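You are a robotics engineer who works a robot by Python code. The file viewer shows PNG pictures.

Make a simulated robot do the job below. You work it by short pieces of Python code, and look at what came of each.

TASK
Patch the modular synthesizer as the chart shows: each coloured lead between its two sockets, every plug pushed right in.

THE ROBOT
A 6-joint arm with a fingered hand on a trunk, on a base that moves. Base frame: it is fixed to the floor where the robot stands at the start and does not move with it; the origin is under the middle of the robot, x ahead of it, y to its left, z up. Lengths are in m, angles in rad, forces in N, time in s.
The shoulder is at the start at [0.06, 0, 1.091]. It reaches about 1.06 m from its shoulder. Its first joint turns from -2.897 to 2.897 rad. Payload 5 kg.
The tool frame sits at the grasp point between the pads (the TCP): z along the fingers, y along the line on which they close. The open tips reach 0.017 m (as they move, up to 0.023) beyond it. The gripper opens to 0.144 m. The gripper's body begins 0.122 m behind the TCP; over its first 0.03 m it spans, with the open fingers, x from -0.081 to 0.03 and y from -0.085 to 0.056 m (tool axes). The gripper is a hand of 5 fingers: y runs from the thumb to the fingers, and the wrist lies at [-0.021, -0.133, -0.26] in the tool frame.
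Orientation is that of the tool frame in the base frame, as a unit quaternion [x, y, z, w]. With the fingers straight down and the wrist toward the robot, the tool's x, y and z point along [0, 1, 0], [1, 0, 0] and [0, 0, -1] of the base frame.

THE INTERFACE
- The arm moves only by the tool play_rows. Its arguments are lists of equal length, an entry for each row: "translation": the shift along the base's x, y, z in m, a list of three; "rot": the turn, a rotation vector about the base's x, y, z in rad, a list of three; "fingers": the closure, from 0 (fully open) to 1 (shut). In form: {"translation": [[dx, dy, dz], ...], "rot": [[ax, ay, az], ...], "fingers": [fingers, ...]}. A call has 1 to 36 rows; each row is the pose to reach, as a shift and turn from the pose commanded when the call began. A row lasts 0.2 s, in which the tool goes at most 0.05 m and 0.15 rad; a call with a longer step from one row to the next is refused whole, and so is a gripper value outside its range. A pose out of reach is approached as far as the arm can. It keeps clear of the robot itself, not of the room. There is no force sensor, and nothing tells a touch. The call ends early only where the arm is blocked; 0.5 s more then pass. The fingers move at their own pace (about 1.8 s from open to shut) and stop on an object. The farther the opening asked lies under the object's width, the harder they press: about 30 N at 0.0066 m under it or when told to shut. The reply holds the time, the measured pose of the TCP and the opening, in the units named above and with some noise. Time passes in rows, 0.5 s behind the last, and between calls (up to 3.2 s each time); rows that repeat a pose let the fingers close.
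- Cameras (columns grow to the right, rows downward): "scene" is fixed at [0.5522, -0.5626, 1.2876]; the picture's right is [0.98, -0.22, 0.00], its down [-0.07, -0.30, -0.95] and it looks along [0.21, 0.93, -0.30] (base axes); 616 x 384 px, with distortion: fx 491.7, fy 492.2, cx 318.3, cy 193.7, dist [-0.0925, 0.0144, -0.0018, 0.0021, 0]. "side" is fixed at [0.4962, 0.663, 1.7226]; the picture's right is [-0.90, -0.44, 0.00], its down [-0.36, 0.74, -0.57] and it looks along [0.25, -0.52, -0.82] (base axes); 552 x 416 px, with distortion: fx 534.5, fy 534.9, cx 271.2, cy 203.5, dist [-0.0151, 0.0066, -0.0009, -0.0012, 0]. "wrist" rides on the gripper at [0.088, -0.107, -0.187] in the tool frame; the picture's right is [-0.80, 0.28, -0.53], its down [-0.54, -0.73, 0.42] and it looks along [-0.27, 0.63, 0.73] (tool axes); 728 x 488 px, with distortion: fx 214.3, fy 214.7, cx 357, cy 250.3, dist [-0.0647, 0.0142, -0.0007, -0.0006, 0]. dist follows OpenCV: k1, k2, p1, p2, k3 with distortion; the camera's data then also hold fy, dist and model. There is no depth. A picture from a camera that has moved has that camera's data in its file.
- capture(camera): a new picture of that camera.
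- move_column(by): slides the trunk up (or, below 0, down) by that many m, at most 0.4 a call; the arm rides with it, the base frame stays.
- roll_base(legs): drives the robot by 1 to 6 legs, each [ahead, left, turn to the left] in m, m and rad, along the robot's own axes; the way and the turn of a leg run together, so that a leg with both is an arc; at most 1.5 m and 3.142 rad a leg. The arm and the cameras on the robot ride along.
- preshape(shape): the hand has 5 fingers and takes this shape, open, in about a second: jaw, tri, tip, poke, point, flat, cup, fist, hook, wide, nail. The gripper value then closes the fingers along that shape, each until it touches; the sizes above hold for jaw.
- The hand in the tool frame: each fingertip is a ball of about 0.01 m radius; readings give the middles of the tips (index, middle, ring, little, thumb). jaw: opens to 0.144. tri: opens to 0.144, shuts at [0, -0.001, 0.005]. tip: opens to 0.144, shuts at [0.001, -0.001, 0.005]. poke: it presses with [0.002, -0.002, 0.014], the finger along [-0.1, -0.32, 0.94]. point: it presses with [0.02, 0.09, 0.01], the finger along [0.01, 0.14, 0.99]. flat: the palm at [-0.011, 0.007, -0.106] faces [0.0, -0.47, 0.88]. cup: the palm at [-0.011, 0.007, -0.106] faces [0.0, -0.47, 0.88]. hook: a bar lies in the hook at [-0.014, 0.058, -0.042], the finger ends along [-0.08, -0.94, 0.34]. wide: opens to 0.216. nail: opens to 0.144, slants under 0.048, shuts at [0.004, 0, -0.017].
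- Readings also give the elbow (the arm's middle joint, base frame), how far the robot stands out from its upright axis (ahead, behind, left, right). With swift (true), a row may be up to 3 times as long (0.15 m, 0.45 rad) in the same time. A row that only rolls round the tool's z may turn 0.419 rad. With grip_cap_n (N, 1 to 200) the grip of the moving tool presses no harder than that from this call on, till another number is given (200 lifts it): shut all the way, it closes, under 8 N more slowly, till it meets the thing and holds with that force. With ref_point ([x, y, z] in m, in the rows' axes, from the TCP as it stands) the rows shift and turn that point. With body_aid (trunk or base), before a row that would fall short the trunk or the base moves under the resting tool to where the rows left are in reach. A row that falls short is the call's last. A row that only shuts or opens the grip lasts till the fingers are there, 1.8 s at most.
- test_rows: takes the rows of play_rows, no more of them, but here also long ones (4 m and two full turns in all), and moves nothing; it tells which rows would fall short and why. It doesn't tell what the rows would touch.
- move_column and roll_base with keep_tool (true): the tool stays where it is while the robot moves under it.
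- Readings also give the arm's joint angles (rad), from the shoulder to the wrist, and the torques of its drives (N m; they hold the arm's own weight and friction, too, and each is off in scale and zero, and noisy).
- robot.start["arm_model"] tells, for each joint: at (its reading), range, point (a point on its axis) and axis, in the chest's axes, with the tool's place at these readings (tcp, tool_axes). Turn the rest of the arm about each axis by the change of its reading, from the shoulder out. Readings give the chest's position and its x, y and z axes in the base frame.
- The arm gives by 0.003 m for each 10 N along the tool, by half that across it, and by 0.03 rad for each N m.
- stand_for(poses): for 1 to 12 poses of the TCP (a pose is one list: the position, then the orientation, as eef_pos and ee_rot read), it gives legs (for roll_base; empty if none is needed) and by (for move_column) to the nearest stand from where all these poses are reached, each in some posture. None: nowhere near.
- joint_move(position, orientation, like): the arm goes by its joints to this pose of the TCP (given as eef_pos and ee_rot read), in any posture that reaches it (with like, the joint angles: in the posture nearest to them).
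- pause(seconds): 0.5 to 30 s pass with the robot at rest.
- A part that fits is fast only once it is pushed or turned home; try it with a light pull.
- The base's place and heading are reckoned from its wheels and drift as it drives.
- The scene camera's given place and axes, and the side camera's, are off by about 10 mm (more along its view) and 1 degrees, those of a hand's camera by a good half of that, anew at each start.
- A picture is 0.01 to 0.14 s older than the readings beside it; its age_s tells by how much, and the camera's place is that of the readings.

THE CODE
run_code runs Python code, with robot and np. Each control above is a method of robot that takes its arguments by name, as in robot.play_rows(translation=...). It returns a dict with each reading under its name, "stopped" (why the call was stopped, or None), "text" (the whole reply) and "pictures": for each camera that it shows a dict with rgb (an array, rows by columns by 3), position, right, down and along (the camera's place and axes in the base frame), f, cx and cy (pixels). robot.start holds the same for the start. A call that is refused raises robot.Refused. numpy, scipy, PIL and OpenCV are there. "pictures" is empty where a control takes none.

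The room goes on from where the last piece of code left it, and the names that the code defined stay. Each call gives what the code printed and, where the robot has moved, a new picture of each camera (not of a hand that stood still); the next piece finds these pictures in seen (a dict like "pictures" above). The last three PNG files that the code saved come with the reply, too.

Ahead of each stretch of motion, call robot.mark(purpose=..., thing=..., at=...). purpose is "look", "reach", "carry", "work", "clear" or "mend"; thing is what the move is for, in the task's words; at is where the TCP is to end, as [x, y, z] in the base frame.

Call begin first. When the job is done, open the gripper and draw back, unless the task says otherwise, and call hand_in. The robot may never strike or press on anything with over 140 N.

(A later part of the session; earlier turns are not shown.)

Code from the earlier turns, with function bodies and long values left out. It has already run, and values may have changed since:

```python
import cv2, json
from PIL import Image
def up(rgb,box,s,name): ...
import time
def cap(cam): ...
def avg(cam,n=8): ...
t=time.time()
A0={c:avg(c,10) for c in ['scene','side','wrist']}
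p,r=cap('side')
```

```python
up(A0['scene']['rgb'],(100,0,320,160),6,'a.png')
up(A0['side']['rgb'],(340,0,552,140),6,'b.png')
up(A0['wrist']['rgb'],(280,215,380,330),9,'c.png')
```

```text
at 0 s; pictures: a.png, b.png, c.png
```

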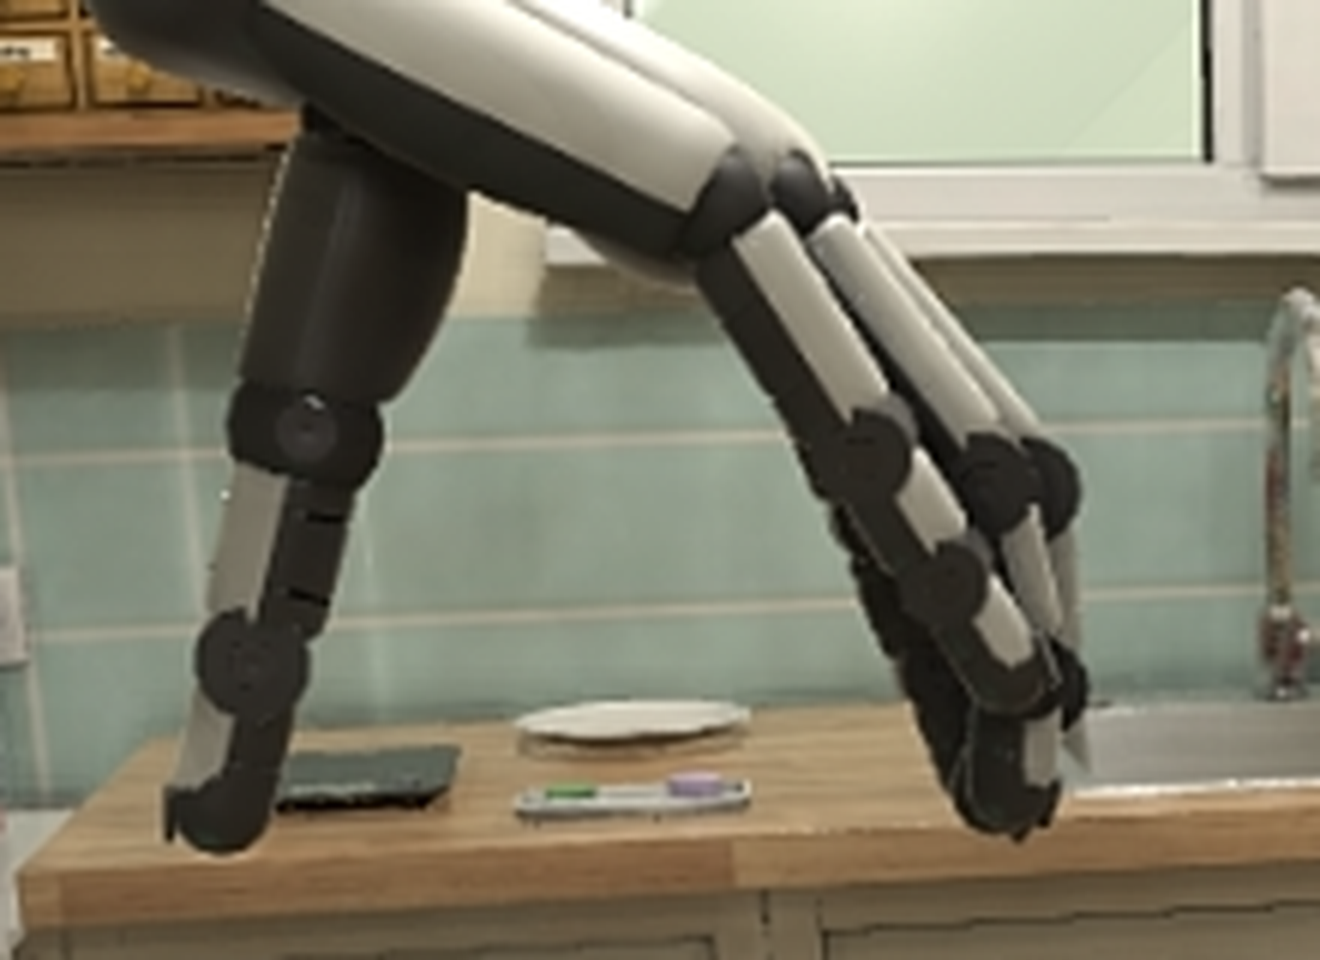

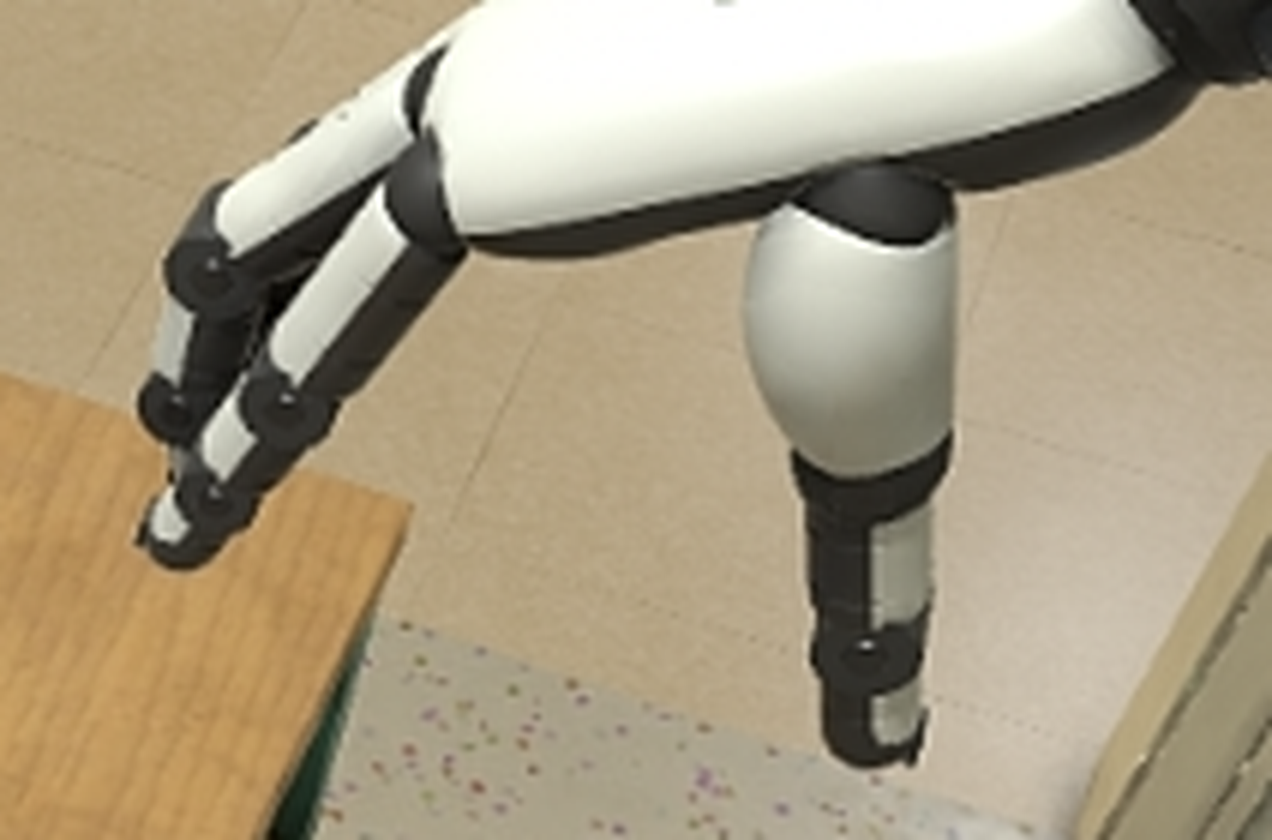

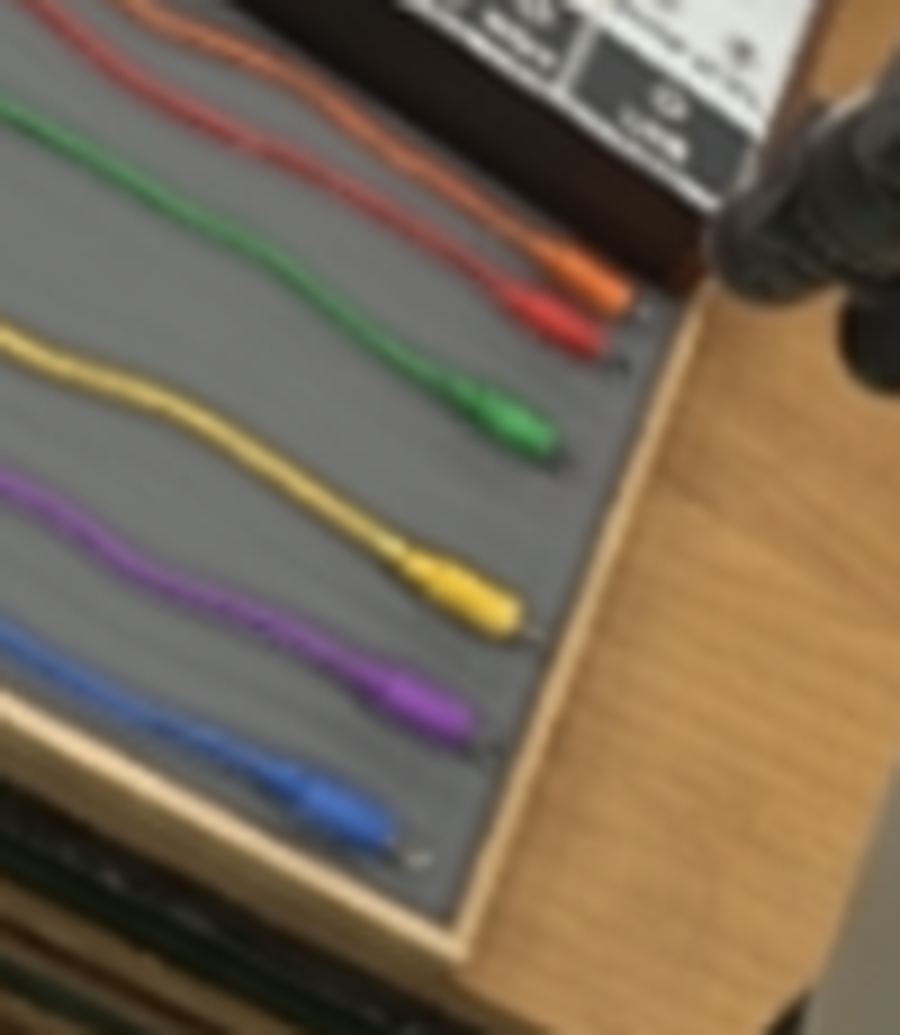

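```python
from scipy.spatial.transform import Rotation as Rot
from scipy.optimize import least_squares
np.set_printoptions(precision=4,suppress=True,linewidth=160)
def px(box,s,X,Y): return np.array([box[0]+X/s-0.5, box[1]+Y/s-0.5])
def camR(p):
    M=np.stack([p['right'],p['down'],p['along']],1)
    U,_,Vt=np.linalg.svd(M); return U@Vt
def mkcam(p): return dict(R=camR(p),t=np.array(p['position'],float),f=p['f'],fy=p['fy'],cx=p['cx'],cy=p['cy'],dist=np.array(p['dist']))
def proj(c,X):
    X=np.asarray(X,float); Y=(X-c['t'])@c['R']
    x=Y[...,0]/Y[...,2]; y=Y[...,1]/Y[...,2]
    k1,k2,p1,p2,k3=c['dist']; r2=x*x+y*y; d=1+k1*r2+k2*r2*r2+k3*r2**3
    xd=x*d+2*p1*x*y+p2*(r2+2*x*x); yd=y*d+p1*(r2+2*y*y)+2*p2*x*y
    return np.stack([c['f']*xd+c['cx'],c['fy']*yd+c['cy']],-1)
def ray(c,uv):
    K=np.array([[c['f'],0,c['cx']],[0,c['fy'],c['cy']],[0,0,1]])
    n=cv2.undistortPointsIter(np.array(uv,float).reshape(-1,1,2),K,c['dist'],None,None,(3,100,1e-10)).reshape(-1,2)
    d=np.c_[n,np.ones(len(n))]@c['R'].T
    d/=np.linalg.norm(d,axis=1)[:,None]
    return d[0] if np.ndim(uv)==1 else d
def onz(c,uv,z):
    d=ray(c,uv); s=(z-c['t'][2])/d[...,2]; return c['t']+d*(s[...,None] if d.ndim>1 else s)
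def tri(obs):
    A=np.zeros((3,3));b=np.zeros(3)
    for c,uv in obs:
        d=ray(c,uv);M=np.eye(3)-np.outer(d,d);A+=M;b+=M@c['t']
    return np.linalg.solve(A,b)
def pert(c,d):
    q=dict(c); q['t']=c['t']+c['R']@d[:3]; q['R']=c['R']@Rot.from_rotvec(d[3:6]).as_matrix(); return q
C0={n:mkcam(robot.start['pictures'][n]) for n in ['scene','side','wrist']}
OB={}
def add(cam,box,s,**k):
    for n,(X,Y) in k.items(): OB.setdefault(n,{})[cam]=px(box,s,X,Y)
add('side',(60,190),9,oPITCH=(648,749),oGATE=(749,606),iCLOCK=(519,595),oRAMP=(858,451),oPULSE=(952,319),iPITCH=(730,309),oSINE=(1052,177),oSQUARE=(1139,53))
add('side',(140,85),9,oCURVE=(553,807),iGATE=(385,741),oLOW=(680,627),oHIGH=(755,521),iFSOUND=(516,566),iCUTOFF=(591,461),oLINE=(871,356),iASOUND=(675,347),iLEVEL=(749,250))
add('scene',(340,195),7,oPITCH=(204,108),oGATE=(241,143),oRAMP=(281,184),oPULSE=(320,224),oSINE=(366,269),oSQUARE=(409,314),oCURVE=(488,390),oLOW=(574,480),oHIGH=(633,539),oLINE=(739,645),iCLOCK=(346,113),iPITCH=(427,191),iGATE=(633,376),iFSOUND=(727,462),iCUTOFF=(791,520),iASOUND=(868,590),iLEVEL=(942,658))
add('wrist',(215,115),8,oPITCH=(190,243),oGATE=(283,307),oRAMP=(386,380),oPULSE=(475,441),oSINE=(571,508),oSQUARE=(657,569),oCURVE=(791,662),oLOW=(918,750),oHIGH=(996,803),oLINE=(1115,891),iCLOCK=(310,221),iPITCH=(495,351),iGATE=(838,597),iFSOUND=(960,687),iCUTOFF=(1031,739),iASOUND=(1110,797),iLEVEL=(1180,847))
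SOCK=list(OB.keys())
add('side',(140,270),9,trayL=(1150,935)); add('wrist',(125,145),9,trayL=(75,597)); add('scene',(235,205),9,trayL=(120,262))
add('side',(240,120),9,trayR=(1160,408)); add('wrist',(280,215),9,trayR=(465,962)); add('scene',(260,290),8,trayR=(138,562))
# plug body centres
add('side',(140,270),9,orangeL=(203,198),redL=(317,261),greenL=(496,362),yellowL=(802,442),purpleL=(978,531),blueL=(1099,646))
add('side',(240,120),9,orangeR=(185,200),redR=(268,237),greenR=(432,311),yellowR=(697,370),purpleR=(853,428),blueR=(1000,519))
add('scene',(260,290),8,blueR=(212,372),purpleR=(433,375),yellowR=(639,347),greenR=(936,272),redR=(1158,251),orangeR=(1270,238))
add('scene',(235,205),9,blueL=(260,301),purpleL=(386,306),yellowL=(540,294),greenL=(768,258),redL=(932,247),orangeL=(1038,240))
add('wrist',(125,145),9,blueL=(367,612),purpleL=(505,556),yellowL=(622,470),greenL=(746,316),redL=(860,245),orangeL=(927,203))
add('wrist',(280,215),9,blueR=(347,812),purpleR=(428,708),yellowR=(476,599),greenR=(518,424),redR=(567,328),orangeR=(594,283))
add('scene',(230,100),3.5,chartTL=(895,47),arrR=(1110,219),arrO=(942,494),arrB=(1042,331)); add('wrist',(120,30),4,chartTL=(765,55),arrR=(1014,393),arrO=(891,568),arrB=(964,466)); add('side',(0,0),3.5,arrR=(292,222),arrO=(480,459),arrB=(372,323))
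add('scene',(230,100),3.5,tabL=(38,370)); add('side',(0,0),3.5,tabBR=(645,47))
OB.pop('tabL');OB.pop('tabBR')
names=list(OB.keys())
R0=Rot.from_quat(robot.start['ee_rot']).as_matrix(); p0=np.array(robot.start['eef_pos']); ft=np.array(robot.start['fingertips'])
FT=[('scene',p0+R0@ft[4],px((100,0),6,222,808)),('side',p0+R0@ft[4],px((340,0),6,866,725)),('side',p0+R0@ft[0],px((340,0),6,182,532)),('scene',p0+R0@ft[3],px((100,0),6,1005,675))]
for c,X,uv in FT: print(c,proj(C0[c],X),uv)
X0=np.array([tri([(C0[c],uv) for c,uv in OB[n].items()]) for n in names])
cn=['scene','side','wrist']
def res(v):
    cs={c:pert(C0[c],v[6*i:6*i+6]) for i,c in enumerate(cn)}
    X=v[18:].reshape(-1,3); r=[]
    for n,x in zip(names,X):
        for c,uv in OB[n].items(): r+=list((proj(cs[c],x)-uv)/(0.25 if n in SOCK else 0.6))
    for c,x,uv in FT: r+=list((proj(cs[c],x)-uv)/1.0)
    for i,c in enumerate(cn):
        k=0.55 if c=='wrist' else 1
        r+=list(v[6*i:6*i+3]/(np.array([.006,.006,.012])*k))+list(v[6*i+3:6*i+6]/(0.012*k))
    zs=X[:len(SOCK),2]; r+=list((zs-zs.mean())/0.0003)
    zp=np.array([x[2] for n,x in zip(names,X) if n[-1] in 'LR' and n[0].islower() and n[:4] not in('tray','char','arrR') and n not in SOCK]); r+=list((zp-zp.mean())/0.0007)
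    return np.array(r)
s=least_squares(res,np.r_[np.zeros(18),X0.ravel()])
print(s.cost,s.x[:18].reshape(3,6))
X=dict(zip(names,s.x[18:].reshape(-1,3)))
CC={c:pert(C0[c],s.x[6*i:6*i+6]) for i,c in enumerate(cn)}
cov=np.linalg.inv(s.jac.T@s.jac); sd=np.sqrt(np.diag(cov))[18:].reshape(-1,3)
for n,e in zip(names,sd): print(n,X[n],e,[np.round(proj(CC[c],X[n])-uv,1).tolist() for c,uv in OB[n].items()])
for c,x,uv in FT: print(c,proj(CC[c],x),uv)
```

```text
scene [127.6874 122.4565] [136.5    134.1667]
side [488.3119 123.8683] [483.8333 120.3333]
side [372.553  92.605] [369.8333  88.1667]
scene [261.6492 100.2871] [267. 112.]
17.92513932661049 [[-0.0007 -0.0057 -0.0106  0.0092 -0.0092  0.0074]
 [ 0.0025  0.0037 -0.0072 -0.0063  0.0021 -0.0062]
 [ 0.0032 -0.0008  0.003  -0.0033  0.002   0.0017]]
oPITCH [0.87   0.4036 0.9427] [0.003  0.0032 0.0022] [[0.2, 0.1], [0.3, 0.0], [-0.0, -0.2]]
oGATE [0.8706 0.3706 0.9426] [0.0029 0.0031 0.0022] [[0.0, 0.0], [-0.0, -0.0], [0.1, -0.1]]
iCLOCK [0.9104 0.3876 0.9427] [0.0032 0.0032 0.0022] [[-0.1, -0.1], [-0.1, 0.2], [-0.1, 0.1]]
oRAMP [0.8708 0.3334 0.9426] [0.0029 0.0029 0.0022] [[0.1, 0.0], [0.0, -0.0], [0.0, -0.2]]
oPULSE [0.8711 0.3004 0.9425] [0.0028 0.0028 0.0022] [[0.0, -0.0], [-0.0, -0.1], [0.0, -0.0]]
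iPITCH [0.9106 0.3175 0.9427] [0.0031 0.003  0.0022] [[0.0, -0.1], [0.2, -0.1], [-0.3, 0.2]]
oSINE [0.8714 0.2639 0.9426] [0.0027 0.0027 0.0022] [[-0.0, 0.0], [-0.1, -0.0], [0.1, 0.0]]
oSQUARE [0.8714 0.2305 0.9426] [0.0027 0.0027 0.0022] [[0.1, 0.0], [0.0, -0.1], [0.1, -0.1]]
oCURVE [0.872  0.1771 0.9428] [0.0026 0.0026 0.0022] [[-0.1, 0.0], [-0.1, 0.2], [0.0, -0.1]]
iGATE [0.9121 0.1773 0.9427] [0.0028 0.0027 0.0022] [[0.0, -0.0], [0.1, -0.0], [-0.2, 0.1]]
oLOW [0.8724 0.1237 0.9427] [0.0025 0.0025 0.0022] [[-0.1, 0.1], [0.0, -0.1], [0.1, 0.2]]
oHIGH [0.8727 0.0906 0.9427] [0.0025 0.0025 0.0022] [[-0.1, 0.1], [0.0, -0.1], [-0.0, 0.3]]
iFSOUND [0.9122 0.1237 0.9426] [0.0028 0.0027 0.0022] [[0.1, -0.1], [0.0, 0.0], [-0.2, -0.1]]
iCUTOFF [0.9127 0.0909 0.9426] [0.0027 0.0027 0.0022] [[0.1, -0.0], [0.0, -0.1], [-0.0, -0.1]]
oLINE [0.873  0.0369 0.9427] [0.0025 0.0026 0.0022] [[-0.0, 0.0], [-0.1, 0.1], [0.1, -0.1]]
iASOUND [0.9128 0.0538 0.9426] [0.0027 0.0027 0.0022] [[0.1, 0.1], [0.0, -0.0], [0.1, -0.1]]
iLEVEL [0.9127 0.0206 0.9427] [0.0027 0.0027 0.0022] [[0.0, 0.0], [0.0, 0.0], [-0.0, -0.0]]
trayL [0.6053 0.4397 0.8967] [0.0022 0.003  0.0025] [[-0.4, -0.5], [-0.5, 0.1], [-0.2, 0.4]]
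trayR [ 0.6079 -0.0205  0.8965] [0.0014 0.0021 0.0024] [[-0.1, -0.1], [-0.1, 0.2], [0.0, -0.0]]
orangeL [0.8246 0.3959 0.9001] [0.0029 0.0032 0.0024] [[-0.0, 0.0], [-0.1, -0.1], [0.1, 0.0]]
redL [0.7986 0.3974 0.9002] [0.0028 0.0031 0.0024] [[-0.0, 0.1], [-0.0, -0.1], [0.2, 0.1]]
greenL [0.7584 0.4002 0.9002] [0.0026 0.0031 0.0024] [[-0.0, 0.2], [-0.1, -0.1], [0.3, 0.1]]
yellowL [0.7005 0.389  0.9002] [0.0023 0.0029 0.0024] [[-0.0, 0.2], [-0.3, 0.1], [0.4, -0.1]]
purpleL [0.6641 0.39   0.9003] [0.0022 0.0029 0.0023] [[-0.1, 0.1], [-0.2, 0.1], [0.2, 0.0]]
blueL [0.6351 0.3992 0.9002] [0.0021 0.0029 0.0023] [[-0.1, -0.0], [-0.3, 0.2], [0.1, -0.1]]
orangeR [0.8269 0.0243 0.9003] [0.0024 0.0026 0.0024] [[0.1, 0.0], [0.0, 0.2], [-0.1, -0.2]]
redR [0.8051 0.0257 0.9002] [0.0023 0.0025 0.0024] [[0.0, 0.0], [-0.0, 0.0], [0.1, -0.1]]
greenR [0.7628 0.0285 0.9002] [0.002  0.0024 0.0023] [[0.1, -0.1], [0.0, 0.1], [-0.2, -0.1]]
yellowR [0.7033 0.0178 0.9   ] [0.0017 0.0023 0.0023] [[-0.0, -0.1], [-0.1, -0.0], [0.1, -0.1]]
purpleR [0.6658 0.0178 0.9   ] [0.0016 0.0022 0.0023] [[0.1, -0.0], [-0.0, -0.2], [0.2, -0.0]]
blueR [0.6277 0.0271 0.9   ] [0.0014 0.0021 0.0023] [[0.0, -0.0], [-0.0, -0.1], [0.1, 0.0]]
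chartTL [1.1392 0.4117 1.1451] [0.005  0.0043 0.0025] [[0.1, -0.2], [-0.2, 0.2]]
arrR [1.1103 0.1498 1.0947] [0.004  0.0034 0.0022] [[-0.5, 0.5], [0.3, 0.0], [-0.4, -0.5]]
arrO [1.0309 0.149  0.9564] [0.0036 0.0032 0.0026] [[-0.2, -0.0], [0.4, 0.3], [-0.2, 0.1]]
arrB [1.0783 0.1494 1.0392] [0.0038 0.0033 0.0023] [[-0.3, 0.3], [0.0, 0.1], [-0.3, -0.4]]
scene [136.026  134.2008] [136.5    134.1667]
side [483.8439 119.9295] [483.8333 120.3333]
side [369.5775  88.2382] [369.8333  88.1667]
scene [267.2144 111.8324] [267. 112.]
at 0 s; pictures: none, as the robot has not moved
```

```python
cs,cd,cw=CC['scene'],CC['side'],CC['wrist']
T=lambda **k: tri([(CC[c],uv) for c,uv in k.items()])
print('panel FL',T(side=px((60,190),9,725,893),scene=px((340,195),7,103,97),wrist=px((215,115),8,78,247)))
print('panel FR',T(side=px((140,85),9,1057,296),scene=px((340,195),7,693,742)))
print('cheek FR top',T(side=px((140,85),9,1078,262),scene=px((340,195),7,690,755)))
print('cheek FL top',T(side=px((60,190),9,697,935),scene=px((340,195),7,98,87),wrist=px((215,115),8,52,232)))
print('cheek BR top',T(side=px((140,85),9,578,88),scene=px((340,195),7,1265,680)))
print('cheek FL bottom', onz(cd,px((60,190),9,748,1047),0.894), 'wall bottom',onz(cs,px((340,195),7,400,610),0.894),onz(cd,px((60,190),9,1000,700),0.894),onz(cw,px((215,115),8,600,722),0.894))
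print('knob top', T(side=px((140,85),9,557,148),scene=px((340,195),7,1142,583)), T(side=px((60,190),9,240,526),scene=px((340,195),7,471,54)))
# plug sizes from the side view
for nm,pts in dict(blue=[(1030,782),(1067,708),(1132,583),(1156,541)],green=[(427,491),(465,424),(528,303),(555,262)],yellow=[(738,569),(771,505),(834,378),(858,336)]).items():
    Q=np.array([onz(cd,px((140,270),9,*p),0.9002) for p in pts]); print(nm,Q[0],np.linalg.norm(np.diff(Q,axis=0),axis=1))
print('dia', np.linalg.norm(px((260,290),8,188,410)-px((260,290),8,251,408))/cs['f']*((X['blueR']-[0,.015,0]-cs['t'])@cs['R'][:,2]))
AM=robot.start['arm_model']; JI=[0,1,3,4,5,6]
q0=np.array(AM['at']); AP=np.array(AM['point']); AX=np.array(AM['axis']); RG=np.array(AM['range'])
Rt0=np.array(AM['tool_axes']).T; Pt0=np.array(AM['tcp'])
def fk(q,full=False):
    R=np.eye(3);t=np.zeros(3);pts=[]
    for j in JI:
        pts.append(R@AP[j]+t)
        Rj=Rot.from_rotvec(AX[j]/np.linalg.norm(AX[j])*(q[j]-q0[j])).as_matrix()
        t=t+R@(AP[j]-Rj@AP[j]);R=R@Rj
    return (R@Pt0+t,R@Rt0,np.array(pts)) if full else (R@Pt0+t,R@Rt0)
def ik(p,R,chest,qs):
    def f(x):
        q=np.zeros(7);q[JI]=x;pp,RR=fk(q)
        return np.r_[pp+chest-p,0.3*Rot.from_matrix(RR@R.T).as_rotvec()]
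    s=least_squares(f,np.clip(np.array(qs)[JI],RG[JI,0]+1e-3,RG[JI,1]-1e-3),bounds=(RG[JI,0],RG[JI,1]))
    q=np.zeros(7);q[JI]=s.x;return q,np.linalg.norm(s.fun)
RD=np.array([[0,1,0],[1,0,0],[0,0,-1.]]).T
def ori(yaw,tilt):
    # tilt>0: fingers point toward tool +x side (little finger side down); degrees
    return Rot.from_euler('z',yaw,degrees=True).as_matrix()@Rot.from_euler('x',tilt,degrees=True).as_matrix()@RD
print(ori(0,45))
for chest in ([0,0,1.09],[0.15,0,1.09],[0.22,0.0,1.09],[0.22,0.1,1.09]):
    print('chest',chest)
    qi,e=ik(np.array([.85,.2,1.0]),ori(60,-45),np.array(chest),q0)
    for nm,p,y,t in [('blueL',X['blueL'],0,42),('redL',X['redL'],0,42),('oPITCH',X['oPITCH']+[0,0,.02],60,-48),('oPITCH90',X['oPITCH']+[0,0,.02],90,-48),('iLEVEL',X['iLEVEL']+[0,0,.02],90,-48),('iLEVEL45',X['iLEVEL']+[0,0,.02],45,-48),('redR',X['redR'],180,42),('blueR',X['blueR'],180,42)]:
        q=qi.copy()
        for u in np.linspace(0.1,1,8):
            q,e=ik(np.array([.85,.2,1.0])*(1-u)+u*p,ori(60+(y-60)*u,-45+(t+45)*u),np.array(chest),q)
        print('  ',nm,q,round(e,4))
```

```text
panel FL [0.8415 0.4213 0.9425]
panel FR [0.8453 0.0016 0.942 ]
cheek FR top [ 0.8425 -0.0064  0.9448]
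cheek FL top [0.8417 0.43   0.9421]
cheek BR top [ 0.9733 -0.0068  0.9432]
cheek FL bottom [0.842  0.4304 0.894 ] wall bottom [0.8436 0.1585 0.894 ] [0.8389 0.3479 0.894 ] [0.8419 0.2196 0.894 ]
knob top [0.9605 0.0216 0.9541] [0.9581 0.4027 0.9541]
blue [0.6347 0.4264 0.9002] [0.0147 0.0256 0.009 ]
green [0.7569 0.4269 0.9002] [0.0141 0.0257 0.0093]
yellow [0.6993 0.4149 0.9002] [0.0132 0.0266 0.0092]
dia 0.010848800554437743
[[ 0.      1.      0.    ]
 [ 0.7071  0.      0.7071]
 [ 0.7071  0.     -0.7071]]
chest [0, 0, 1.09]
   blueL [-0.4429  0.5119  0.      1.9708  2.3039  0.3939 -1.7218] 0.0
   redL [-0.3309  0.8435  0.      1.3776  1.4037  0.3652 -0.8454] 0.0
   oPITCH [-0.5711  0.9225  0.      1.0399 -1.0264  0.3685 -0.0935] 0.0
   oPITCH90 [-0.4052  0.8783  0.      1.1178  0.987   0.4247 -2.4622] 0.0
   iLEVEL [ 0.1643  0.8672  0.      1.1351  0.9183  0.9829 -3.002 ] 0.0008
   iLEVEL45 [-0.0845  0.7204  0.      1.3919 -1.2413  0.0808  0.167 ] 0.0
   redR [-0.3034  1.0826  0.      0.935  -1.1289  1.9311 -3.002 ] 0.1715
   blueR [-0.3486  0.8871  0.      1.3105 -1.0641  2.0221 -3.002 ] 0.089
chest [0.15, 0, 1.09]
   blueL [-0.6226  0.2647  0.      2.3815  2.8161  0.5145 -2.1763] 0.0
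   redL [-0.4282  0.5346  0.      1.9314  2.2424  0.3874 -1.6655] 0.0
   oPITCH [-0.7114  0.5787  0.      1.6291  1.6133 -0.4298 -2.2171] 0.0
   oPITCH90 [-0.5125  0.5144  0.      1.7337 -1.1209 -0.2931  0.0303] 0.0
   iLEVEL [ 0.2109  0.4759  0.      1.7946 -1.4841 -0.9407  0.2799] 0.0
   iLEVEL45 [-0.1106  0.3606  0.      1.9721  0.4883 -0.2472 -1.3747] 0.0
   redR [-0.3394  0.9188  0.      1.2501 -1.0786  2.014  -3.002 ] 0.101
   blueR [-0.398   0.692   0.      1.6668 -0.9608  2.0125 -3.002 ] 0.0281
chest [0.22, 0.0, 1.09]
   blueL [-0.6996  0.1698  0.      2.5361  2.8623  0.5844 -2.2103] 0.0136
   redL [-0.4945  0.4133  0.      2.1395  2.5089  0.4394 -1.9203] 0.0
   oPITCH [-0.7981  0.4585  0.      1.8226 -1.8652  0.518   0.8479] 0.0
   oPITCH90 [-0.6801  0.3827  0.      1.896  -2.8623  0.1103  1.6694] 0.0423
   iLEVEL [ 0.2422  0.3211  0.      2.0307 -1.4217 -0.9552  0.1689] 0.0
   iLEVEL45 [-0.1288  0.2038  0.      2.1968 -2.8437  0.3252  1.6844] 0.0
   redR [-0.3169  0.9969  0.      1.0956 -2.515  -2.4878  1.5804] 0.0
   blueR [-0.4242  0.59    0.      1.8347 -2.7248 -1.9947  1.4437] 0.0
chest [0.22, 0.1, 1.09]
   blueL [-0.4258  0.0975  0.      2.5656 -0.5413 -0.5192  1.5257] 0.0396
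   redL [-0.2733  0.3418  0.      2.2581 -0.6973 -0.5689  1.6253] 0.0
   oPITCH [-0.6464  0.3083  0.      2.0494  1.1584 -0.4253 -1.7783] 0.0
   oPITCH90 [-0.3936  0.2712  0.      2.1031 -0.9336 -0.4494 -0.1687] 0.0
   iLEVEL [ 0.4372  0.3964  0.      1.9179 -1.5127 -1.1298  0.2381] 0.0
   iLEVEL45 [ 0.1122  0.2017  0.      2.1993 -0.2876 -0.3248 -0.7007] 0.0
   redR [-0.1744  0.9217  0.      1.234  -2.7571 -2.291   1.3491] 0.0
   blueR [-0.2377  0.5464  0.      1.9035 -2.8623 -1.9472  1.3128] 0.0162
at 0 s; pictures: none, as the robot has not moved
```

```python
robot.mark(purpose='reach',thing='red lead, left plug',at=X['redL'].round(3).tolist())
r=robot.preshape(shape='tip'); print(r['text'])
```

```text
clock: 0.9
eef_pos: [0.5337, 0.0759, 1.1911]
ee_rot: [0.708, 0.706, -0.001, 0.0]
opening: 0.1402
shape: tip
fingertips: [[0.0013, 0.0758, 0.0062], [-0.0125, -0.0048, -0.061], [-0.0372, -0.0113, -0.0759], [-0.0517, -0.0135, -0.0807], [-0.0005, -0.083, 0.0026]]
joint angles: [-0.161, -0.304, 0.0, 1.943, -0.4, 1.014, -0.058]
joint torques: [0.32, -13.88, -0.55, -18.49, -0.25, -2.1, 0.1]
elbow: [-0.0067, -0.013, 1.4404]
trunk travel left (down, up): [-0.5, 0.09]
robot x, y, heading: [0.0013, -0.0009, 0.002]
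stands out: [0.623, 0.319, 0.319, 0.319]
chest position: [0.0002, 0.0004, 1.0904]
chest axes: [[1.0, 0.0, -0.0003], [0.0, 1.0, -0.0005], [0.0003, 0.0005, 1.0]]
at 1 s; pictures: scene, wrist, side
```

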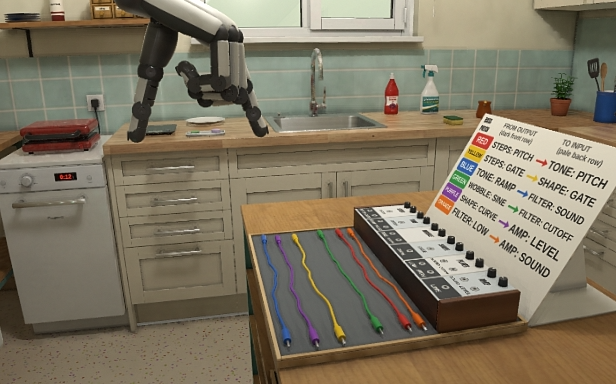

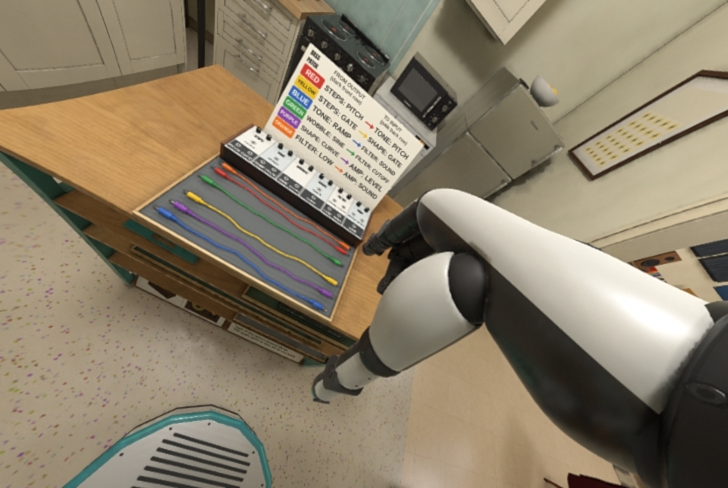

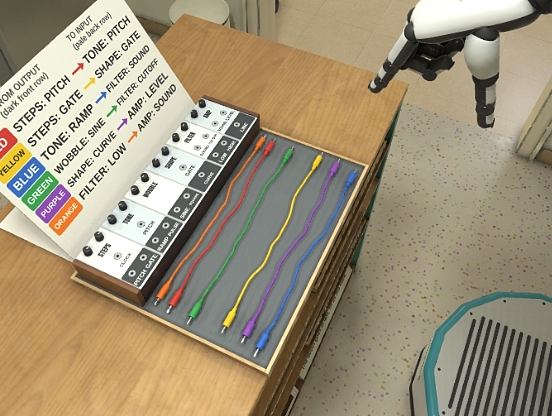

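```python
A1={c:avg(c,4) for c in ['scene','side','wrist']}
def grid(rgb,c,box,s,name,p,R,pts):
    im=np.array(Image.fromarray(rgb).crop(box).resize((int((box[2]-box[0])*s),int((box[3]-box[1])*s)),Image.LANCZOS))
    for lab,q in pts:
        uv=(proj(c,p+R@np.array(q))+0.5-np.array(box[:2]))*s
        cv2.circle(im,tuple(int(round(a)) for a in uv),4,(255,0,0),-1); cv2.putText(im,lab,(int(uv[0])+5,int(uv[1])-5),0,0.6,(255,0,0),2)
    Image.fromarray(im).save(name)
pts=[(n,f) for n,f in zip('imrlt',r['fingertips'])]+[('tcp',[0,0,0])]
grid(A1['scene']['rgb'],cs,(110,0,290,150),7,'a.png',p0,R0,pts)
grid(A1['side']['rgb'],cd,(350,0,530,140),7,'b.png',p0,R0,pts)
grid(A1['wrist']['rgb'],cw,(290,170,530,420),5,'c.png',p0,R0,pts)
```

```text
at 1 s; pictures: a.png, b.png, c.png
```

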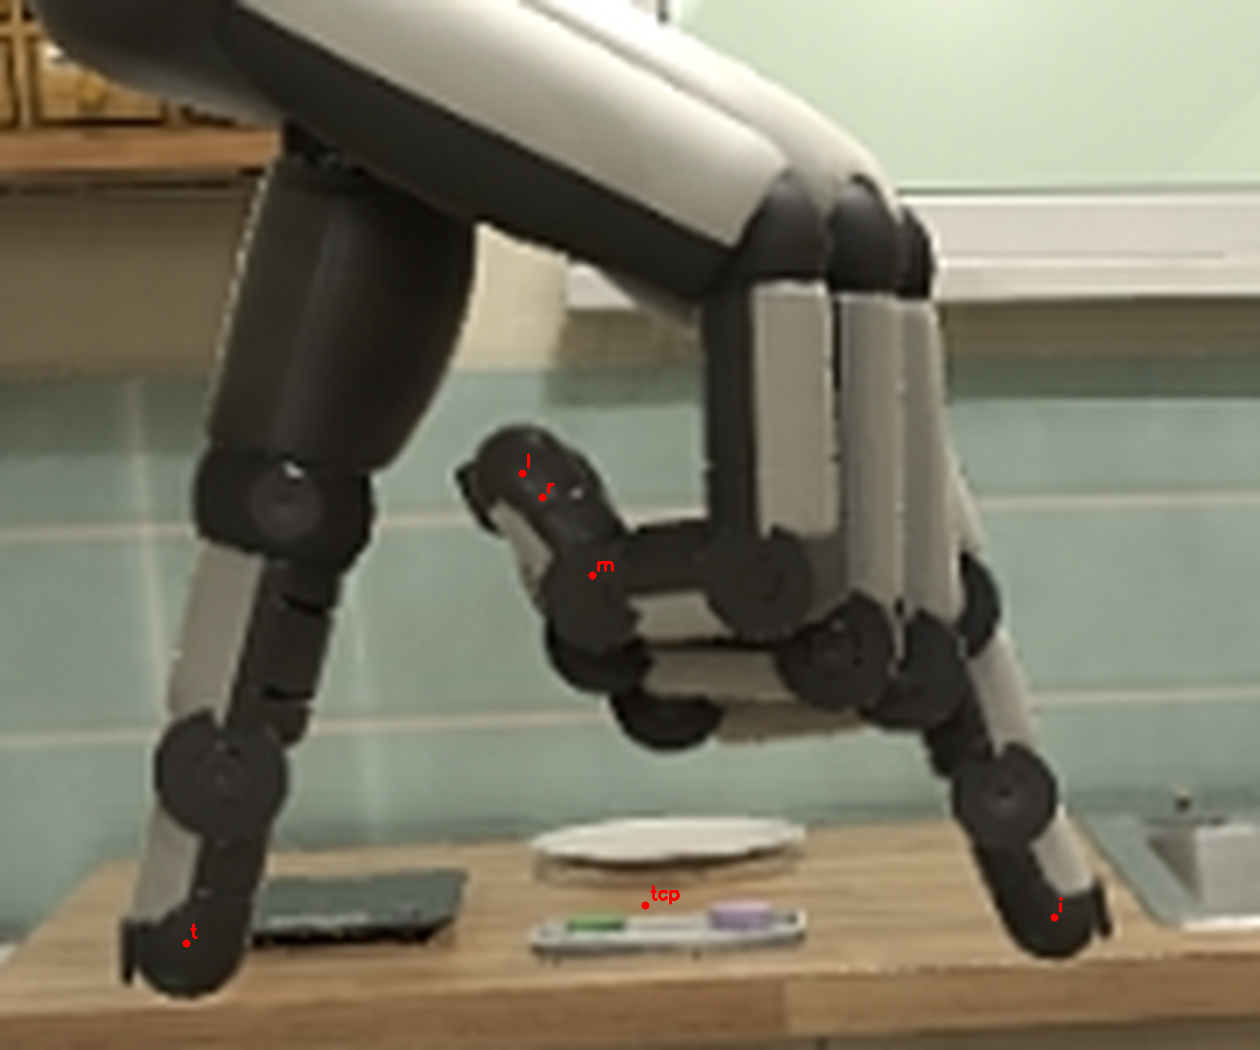

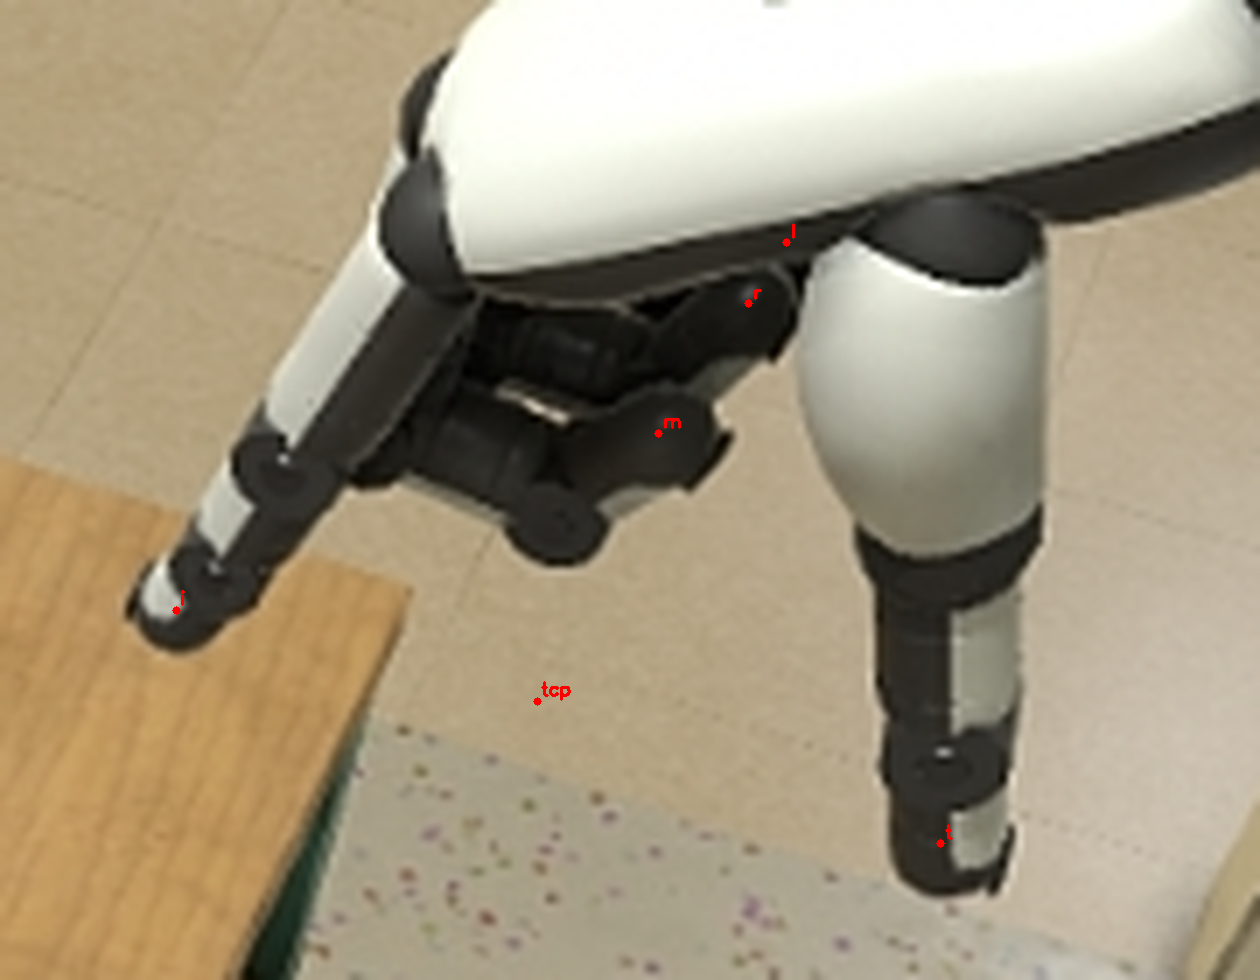

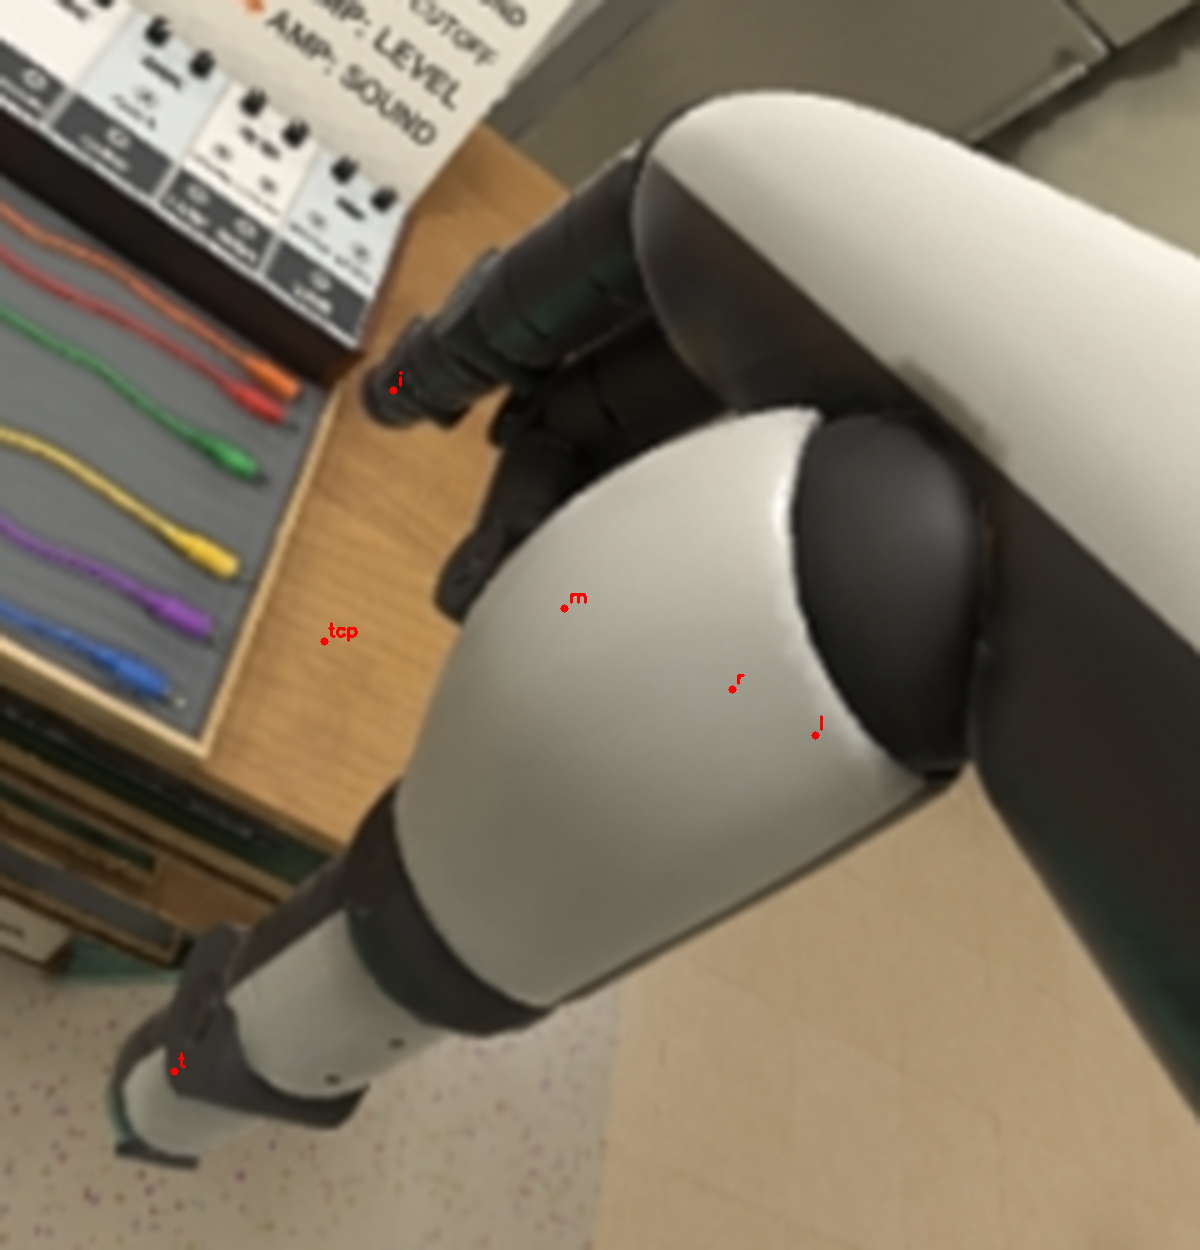

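```python
def tl(P): return R0.T@(P-p0)
sb=lambda X_,Y_: px((110,0),7,X_,Y_); db=lambda X_,Y_: px((350,0),7,X_,Y_)
def onx(c,uv,x):
    d=R0.T@ray(c,uv); o=tl(c['t']); return o+d*(x-o[0])/d[0]
for n,a,b in [('mDIP',(665,705),(557,525)),('iDIP',(1003,795),(218,585)),('iPIP',(950,597),(285,480)),('tIP',(221,778),(943,765)),('tMCP',(285,500),(950,555)),('tbase',(385,200),(950,225))]:
    print(n,tl(T(scene=sb(*a),side=db(*b))))
for n,a,x in [('lPIP',(765,580),-.06),('rPIP',(835,655),-.039),('mPIP',(915,680),-.015),('lDIP',(598,600),-.055),('rDIP',(600,643),-.038),('lMCP',(775,235),-.065),('rMCP',(850,235),-.04)]:
    print(n,onx(cs,sb(*a),x))
print('iMCP',onx(cd,db(425,225),0.012), 'ball r px', 55/7/cs['f']*((p0-cs['t'])@cs['R'][:,2]))
```

```text
mDIP [-0.0074  0.0069 -0.0372]
iDIP [ 0.0137  0.0671 -0.0152]
iPIP [ 0.0209  0.0584 -0.0519]
tIP [ 0.0105 -0.0759 -0.0257]
tMCP [ 0.0139 -0.0609 -0.0748]
tbase [-0.0044 -0.0384 -0.126 ]
lPIP [-0.06    0.0249 -0.0625]
rPIP [-0.039   0.0363 -0.0479]
mPIP [-0.015   0.0511 -0.0407]
lDIP [-0.055  -0.0026 -0.0599]
rDIP [-0.038  -0.0033 -0.0514]
lMCP [-0.065   0.0296 -0.1172]
rMCP [-0.04    0.0425 -0.1175]
iMCP [ 0.012   0.0442 -0.1081] ball r px 0.010104534754727047
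at 1 s; pictures: none, as the robot has not moved
```

```python
def slerpR(Ra,Rb,u): return Rot.from_rotvec(Rot.from_matrix(Rb@Ra.T).as_rotvec()*u).as_matrix()@Ra
U=np.array([0,0,1.])
seq=[('purpleL',X['purpleL'],0,40),('iLEVEL',X['iLEVEL']+.02*U,0,-50),('purpleR',X['purpleR'],-30,-50),('oCURVE',X['oCURVE']+.02*U,-100,40),
('blueL',X['blueL'],0,40),('iF',X['iFSOUND']+.06*U,0,-50),('blueR',X['blueR'],0,-50),('oRAMP',X['oRAMP']+.06*U,-100,40),
('redL',X['redL'],-25,40),('iPITCH',X['iPITCH']+.06*U,0,-50),('redR',X['redR'],25,-50),('oPITCH',X['oPITCH']+.06*U,-110,40)]
for chest in ([0.18,0.15,1.09],[0.18,0.2,0.95],[0.2,0.25,0.95],[0.15,0.25,1.0]):
    print('chest',chest); ch=np.array(chest)
    q=q0.copy(); pp,RR=fk(q); pp=pp+ch
    for nm,p,y,t in seq:
        Rg=ori(y,t); m=9;em=0
        for u in np.linspace(0.125,1,8):
            q,e=ik(pp*(1-u)+u*p+U*0.06*np.sin(np.pi*u),slerpR(RR,Rg,u),ch,q); m=min(m,abs(q[5])); em=max(em,e)
        pp,RR=p,Rg
        print('  %8s'%nm,q.round(2),round(em,4),round(m,2),'elbow',(fk(q,True)[2][2]+ch).round(2))
```

```text
chest [0.18, 0.15, 1.09]
   purpleL [-0.19  0.12  0.    2.57  2.14  0.64 -1.93] 0.0002 0.4 elbow [0.32 0.16 1.44]
    iLEVEL [-0.1   0.5   0.    1.77 -1.73  0.86  0.72] 0.0 0.25 elbow [0.44 0.17 1.38]
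   purpleR [-0.23  0.36  0.    2.21 -1.64  1.31  1.03] 0.0 0.94 elbow [0.4  0.19 1.41]
    oCURVE [-0.38  0.43  0.    1.88 -1.47  1.23  2.75] 0.0 1.23 elbow [0.41 0.22 1.4 ]
     blueL [-0.23  0.1   0.    2.57 -0.74 -0.59  1.6 ] 0.0563 0.05 elbow [0.31 0.17 1.44]
        iF [-0.29  0.49  0.    1.68 -1.6   1.05  0.55] 0.1311 0.21 elbow [0.43 0.21 1.38]
     blueR [-0.26  0.12  0.    2.57 -1.98  1.03  1.18] 0.0251 0.98 elbow [0.32 0.17 1.44]
     oRAMP [-0.63  0.55  0.    1.58 -1.41  1.56  2.57] 0.0 1.07 elbow [0.42 0.28 1.37]
      redL [-0.43  0.25  0.    2.2  -2.08  0.24  3.  ] 0.0472 0.24 elbow [0.35 0.2  1.42]
    iPITCH [-0.58  0.71  0.    1.33 -1.54  1.4   0.39] 0.0 0.22 elbow [0.46 0.29 1.33]
      redR [ 0.03  0.26  0.    2.36 -2.77  0.65  1.57] 0.0 0.63 elbow [0.37 0.14 1.42]
    oPITCH [-0.72  0.78  0.    1.19 -1.46  1.94  2.43] 0.0 0.78 elbow [0.45 0.33 1.31]
chest [0.18, 0.2, 0.95]
   purpleL [-0.02 -0.28  0.    2.5   1.17  0.62 -0.97] 0.0 0.62 elbow [0.18 0.2  1.3 ]
    iLEVEL [-0.01  0.32  0.    1.66 -1.43  0.84  0.27] 0.0 0.63 elbow [0.39 0.2  1.27]
   purpleR [-0.11  0.05  0.    2.17 -1.58  1.36  0.62] 0.0 0.93 elbow [0.3  0.21 1.3 ]
    oCURVE [-0.29  0.2   0.    1.82 -1.39  1.32  2.38] 0.0 1.32 elbow [0.34 0.23 1.29]
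     blueL [-0.06 -0.37  0.    2.57  1.15  0.6  -0.9 ] 0.001 0.29 elbow [0.15 0.19 1.29]
        iF [-0.2   0.32  0.    1.56 -1.41  1.08  0.17] 0.0 0.6 elbow [0.38 0.23 1.27]
     blueR [-0.05 -0.38  0.    2.57 -1.63  0.83  0.58] 0.0066 0.83 elbow [0.15 0.19 1.29]
     oRAMP [-0.56  0.34  0.    1.53 -1.44  1.7   2.26] 0.0 1.0 elbow [0.37 0.28 1.27]
      redL [-0.24 -0.05  0.    2.28 -1.61 -0.03  2.55] 0.0 0.03 elbow [0.26 0.2  1.31]
    iPITCH [-0.51  0.52  0.    1.28 -1.49  1.46  0.11] 0.0 0.31 elbow [0.42 0.3  1.24]
      redR [ 0.17 -0.04  0.    2.28 -2.24  0.23  1.13] 0.0 0.23 elbow [0.26 0.2  1.31]
    oPITCH [-0.66  0.58  0.    1.17 -1.58  2.09  2.14] 0.0 0.48 elbow [0.42 0.34 1.22]
chest [0.2, 0.25, 0.95]
   purpleL [ 0.16 -0.33  0.    2.54  1.06  0.79 -1.07] 0.0 0.79 elbow [0.18 0.26 1.3 ]
    iLEVEL [ 0.08  0.27  0.    1.73 -1.42  0.74  0.28] 0.0 0.73 elbow [0.39 0.24 1.28]
   purpleR [ 0.01 -0.01  0.    2.24 -1.6   1.24  0.63] 0.0 0.83 elbow [0.3  0.25 1.3 ]
    oCURVE [-0.2   0.12  0.    1.92 -1.39  1.22  2.39] 0.0 1.22 elbow [0.34 0.26 1.3 ]
     blueL [ 0.14 -0.4   0.    2.57  0.97  0.81 -0.98] 0.0124 0.35 elbow [0.16 0.26 1.29]
        iF [-0.11  0.24  0.    1.67 -1.4   0.98  0.19] 0.0 0.75 elbow [0.38 0.26 1.28]
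     blueR [ 0.15 -0.41  0.    2.57 -1.57  0.65  0.49] 0.0177 0.65 elbow [0.15 0.27 1.29]
     oRAMP [-0.5   0.22  0.    1.68 -1.42  1.6   2.29] 0.0 0.83 elbow [0.36 0.31 1.29]
      redL [-0.11 -0.13  0.    2.36 -1.57 -0.14  2.5 ] 0.0 0.14 elbow [0.25 0.25 1.31]
    iPITCH [-0.06  0.34  0.    1.22 -2.86 -1.2   3.  ] 0.2208 0.19 elbow [0.42 0.26 1.27]
      redR [ 0.31 -0.06  0.    2.3  -2.86  0.15  1.71] 0.2053 0.05 elbow [0.28 0.24 1.31]
    oPITCH [-0.62  0.44  0.    1.39 -1.52  1.97  2.23] 0.0 0.35 elbow [0.41 0.36 1.25]
chest [0.15, 0.25, 1.0]
   purpleL [ 0.13 -0.07  0.    2.45  1.31  0.73 -1.33] 0.0 0.69 elbow [0.22 0.25 1.36]
    iLEVEL [ 0.08  0.45  0.    1.6  -1.49  0.73  0.37] 0.0 0.63 elbow [0.4  0.23 1.3 ]
   purpleR [ 0.01  0.2   0.    2.13 -1.65  1.21  0.75] 0.0 0.81 elbow [0.32 0.25 1.34]
    oCURVE [-0.18  0.3   0.    1.82 -1.41  1.16  2.48] 0.0 1.16 elbow [0.35 0.27 1.33]
     blueL [ 0.12 -0.16  0.    2.54  1.33  0.72 -1.32] 0.0 0.12 elbow [0.19 0.25 1.36]
        iF [-0.1   0.42  0.    1.55 -1.44  0.94  0.27] 0.0 0.61 elbow [0.39 0.27 1.31]
     blueR [ 0.13 -0.17  0.    2.56 -2.    0.67  0.98] 0.0 0.67 elbow [0.19 0.25 1.36]
     oRAMP [-0.46  0.38  0.    1.59 -1.41  1.51  2.37] 0.0 0.8 elbow [0.36 0.32 1.31]
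      redL [-0.1   0.1   0.    2.26 -0.8  -0.21  1.74] 0.0013 0.06 elbow [0.28 0.26 1.35]
    iPITCH [-0.42  0.56  0.    1.34 -1.48  1.3   0.22] 0.0 0.15 elbow [0.41 0.34 1.28]
      redR [ 0.27  0.15  0.    2.19 -2.86  0.28  1.67] 0.0025 0.28 elbow [0.3  0.22 1.34]
    oPITCH [-0.57  0.59  0.    1.28 -1.49  1.88  2.28] 0.0 0.43 elbow [0.4  0.37 1.27]
at 1 s; pictures: none, as the robot has not moved
```

```python
WT=np.array([-0.021,-0.133,-0.26]); HA=np.array([0,0.602,0.798])
def bend(p,R,ch):
    w=p+R@WT-(ch+[0.06,0,0]); d=np.linalg.norm(w); a,b=0.356,0.412
    if d>a+b-0.005: return d,0
    h=np.hypot(w[0],w[1]); el=np.arctan2(w[2],h)-np.arccos(np.clip((b*b+d*d-a*a)/(2*b*d),-1,1))
    f=np.r_[w[:2]/h*np.cos(el),np.sin(el)]
    return d,np.arccos(f@(R@HA))
out=[]
for x in (0.08,0.12,0.15,0.18,0.21):
  for y in (0.1,0.15,0.2,0.25,0.3):
    for z in (0.7,0.75,0.8,0.85,0.9,0.95):
        ch=np.array([x,y,z]); ds=[];bs=[]
        for i in range(len(seq)):
            a=seq[i-1];b=seq[i]
            for u in np.linspace(0,1,8):
                d,be=bend(a[1]*(1-u)+u*b[1]+U*.08*np.sin(np.pi*u),slerpR(ori(a[2],a[3]),ori(b[2],b[3]),u),ch); ds.append(d);bs.append(be)
        out.append((min(bs),min(ds),max(ds),max(bs),x,y,z))
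out=[o for o in out if o[1]>0.27 and o[2]<0.72]
for o in sorted(out,reverse=True)[:15]: print(np.round(o,3))
```

```text
[0.497 0.411 0.716 1.903 0.21  0.3   0.75 ]
[0.376 0.372 0.681 1.821 0.21  0.3   0.8  ]
[0.373 0.363 0.701 1.902 0.21  0.25  0.8  ]
[0.367 0.391 0.702 1.821 0.18  0.3   0.8  ]
[0.294 0.324 0.701 1.905 0.21  0.2   0.85 ]
[0.258 0.297 0.708 1.912 0.21  0.15  0.9  ]
[0.254 0.335 0.651 1.744 0.21  0.3   0.85 ]
[0.252 0.401 0.719 1.761 0.12  0.3   0.85 ]
[0.25  0.37  0.718 1.833 0.15  0.25  0.85 ]
[0.246 0.326 0.675 1.822 0.21  0.25  0.85 ]
[0.245 0.347 0.696 1.823 0.18  0.25  0.85 ]
[0.245 0.356 0.673 1.742 0.18  0.3   0.85 ]
[0.244 0.378 0.696 1.747 0.15  0.3   0.85 ]
[0.2   0.314 0.7   1.83  0.18  0.2   0.9  ]
[0.191 0.29  0.678 1.826 0.21  0.2   0.9  ]
at 1 s; pictures: none, as the robot has not moved
```

```python
VIEWS=[]   # wrist views for calibration
def rd(r):
    global last
    last=r
    return r
def pose(r=None):
    r=r or last
    return np.array(r['eef_pos']),Rot.from_quat(r['ee_rot']).as_matrix()
def show(r):
    for k in ['stopped','clock','eef_pos','ee_rot','opening','fingertips','joint angles','chest position','robot x, y, heading']:
        if k in r: print(k,r[k])
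VIEWS.append(dict(pic=A0['wrist'],p=p0,R=R0))
robot.mark(purpose='reach',thing='purple lead, left plug',at=X['purpleL'].round(3).tolist())
r=rd(robot.roll_base(legs=[[0.18,0.28,0]])); show(r)
```

```text
stopped None
clock 3.3
eef_pos [0.7081, 0.3582, 1.1898]
ee_rot [0.706, 0.709, -0.001, 0.001]
opening 0.1402
fingertips [[0.0013, 0.0758, 0.0062], [-0.0142, -0.0043, -0.0655], [-0.0346, -0.0101, -0.0788], [-0.0507, -0.0116, -0.088], [-0.0005, -0.083, 0.0026]]
joint angles [-0.161, -0.304, 0.0, 1.941, -0.4, 1.016, -0.059]
chest position [0.1758, 0.2804, 1.0912]
robot x, y, heading [0.1765, 0.2805, 0.005]
at 3 s; pictures: scene, wrist, side
```

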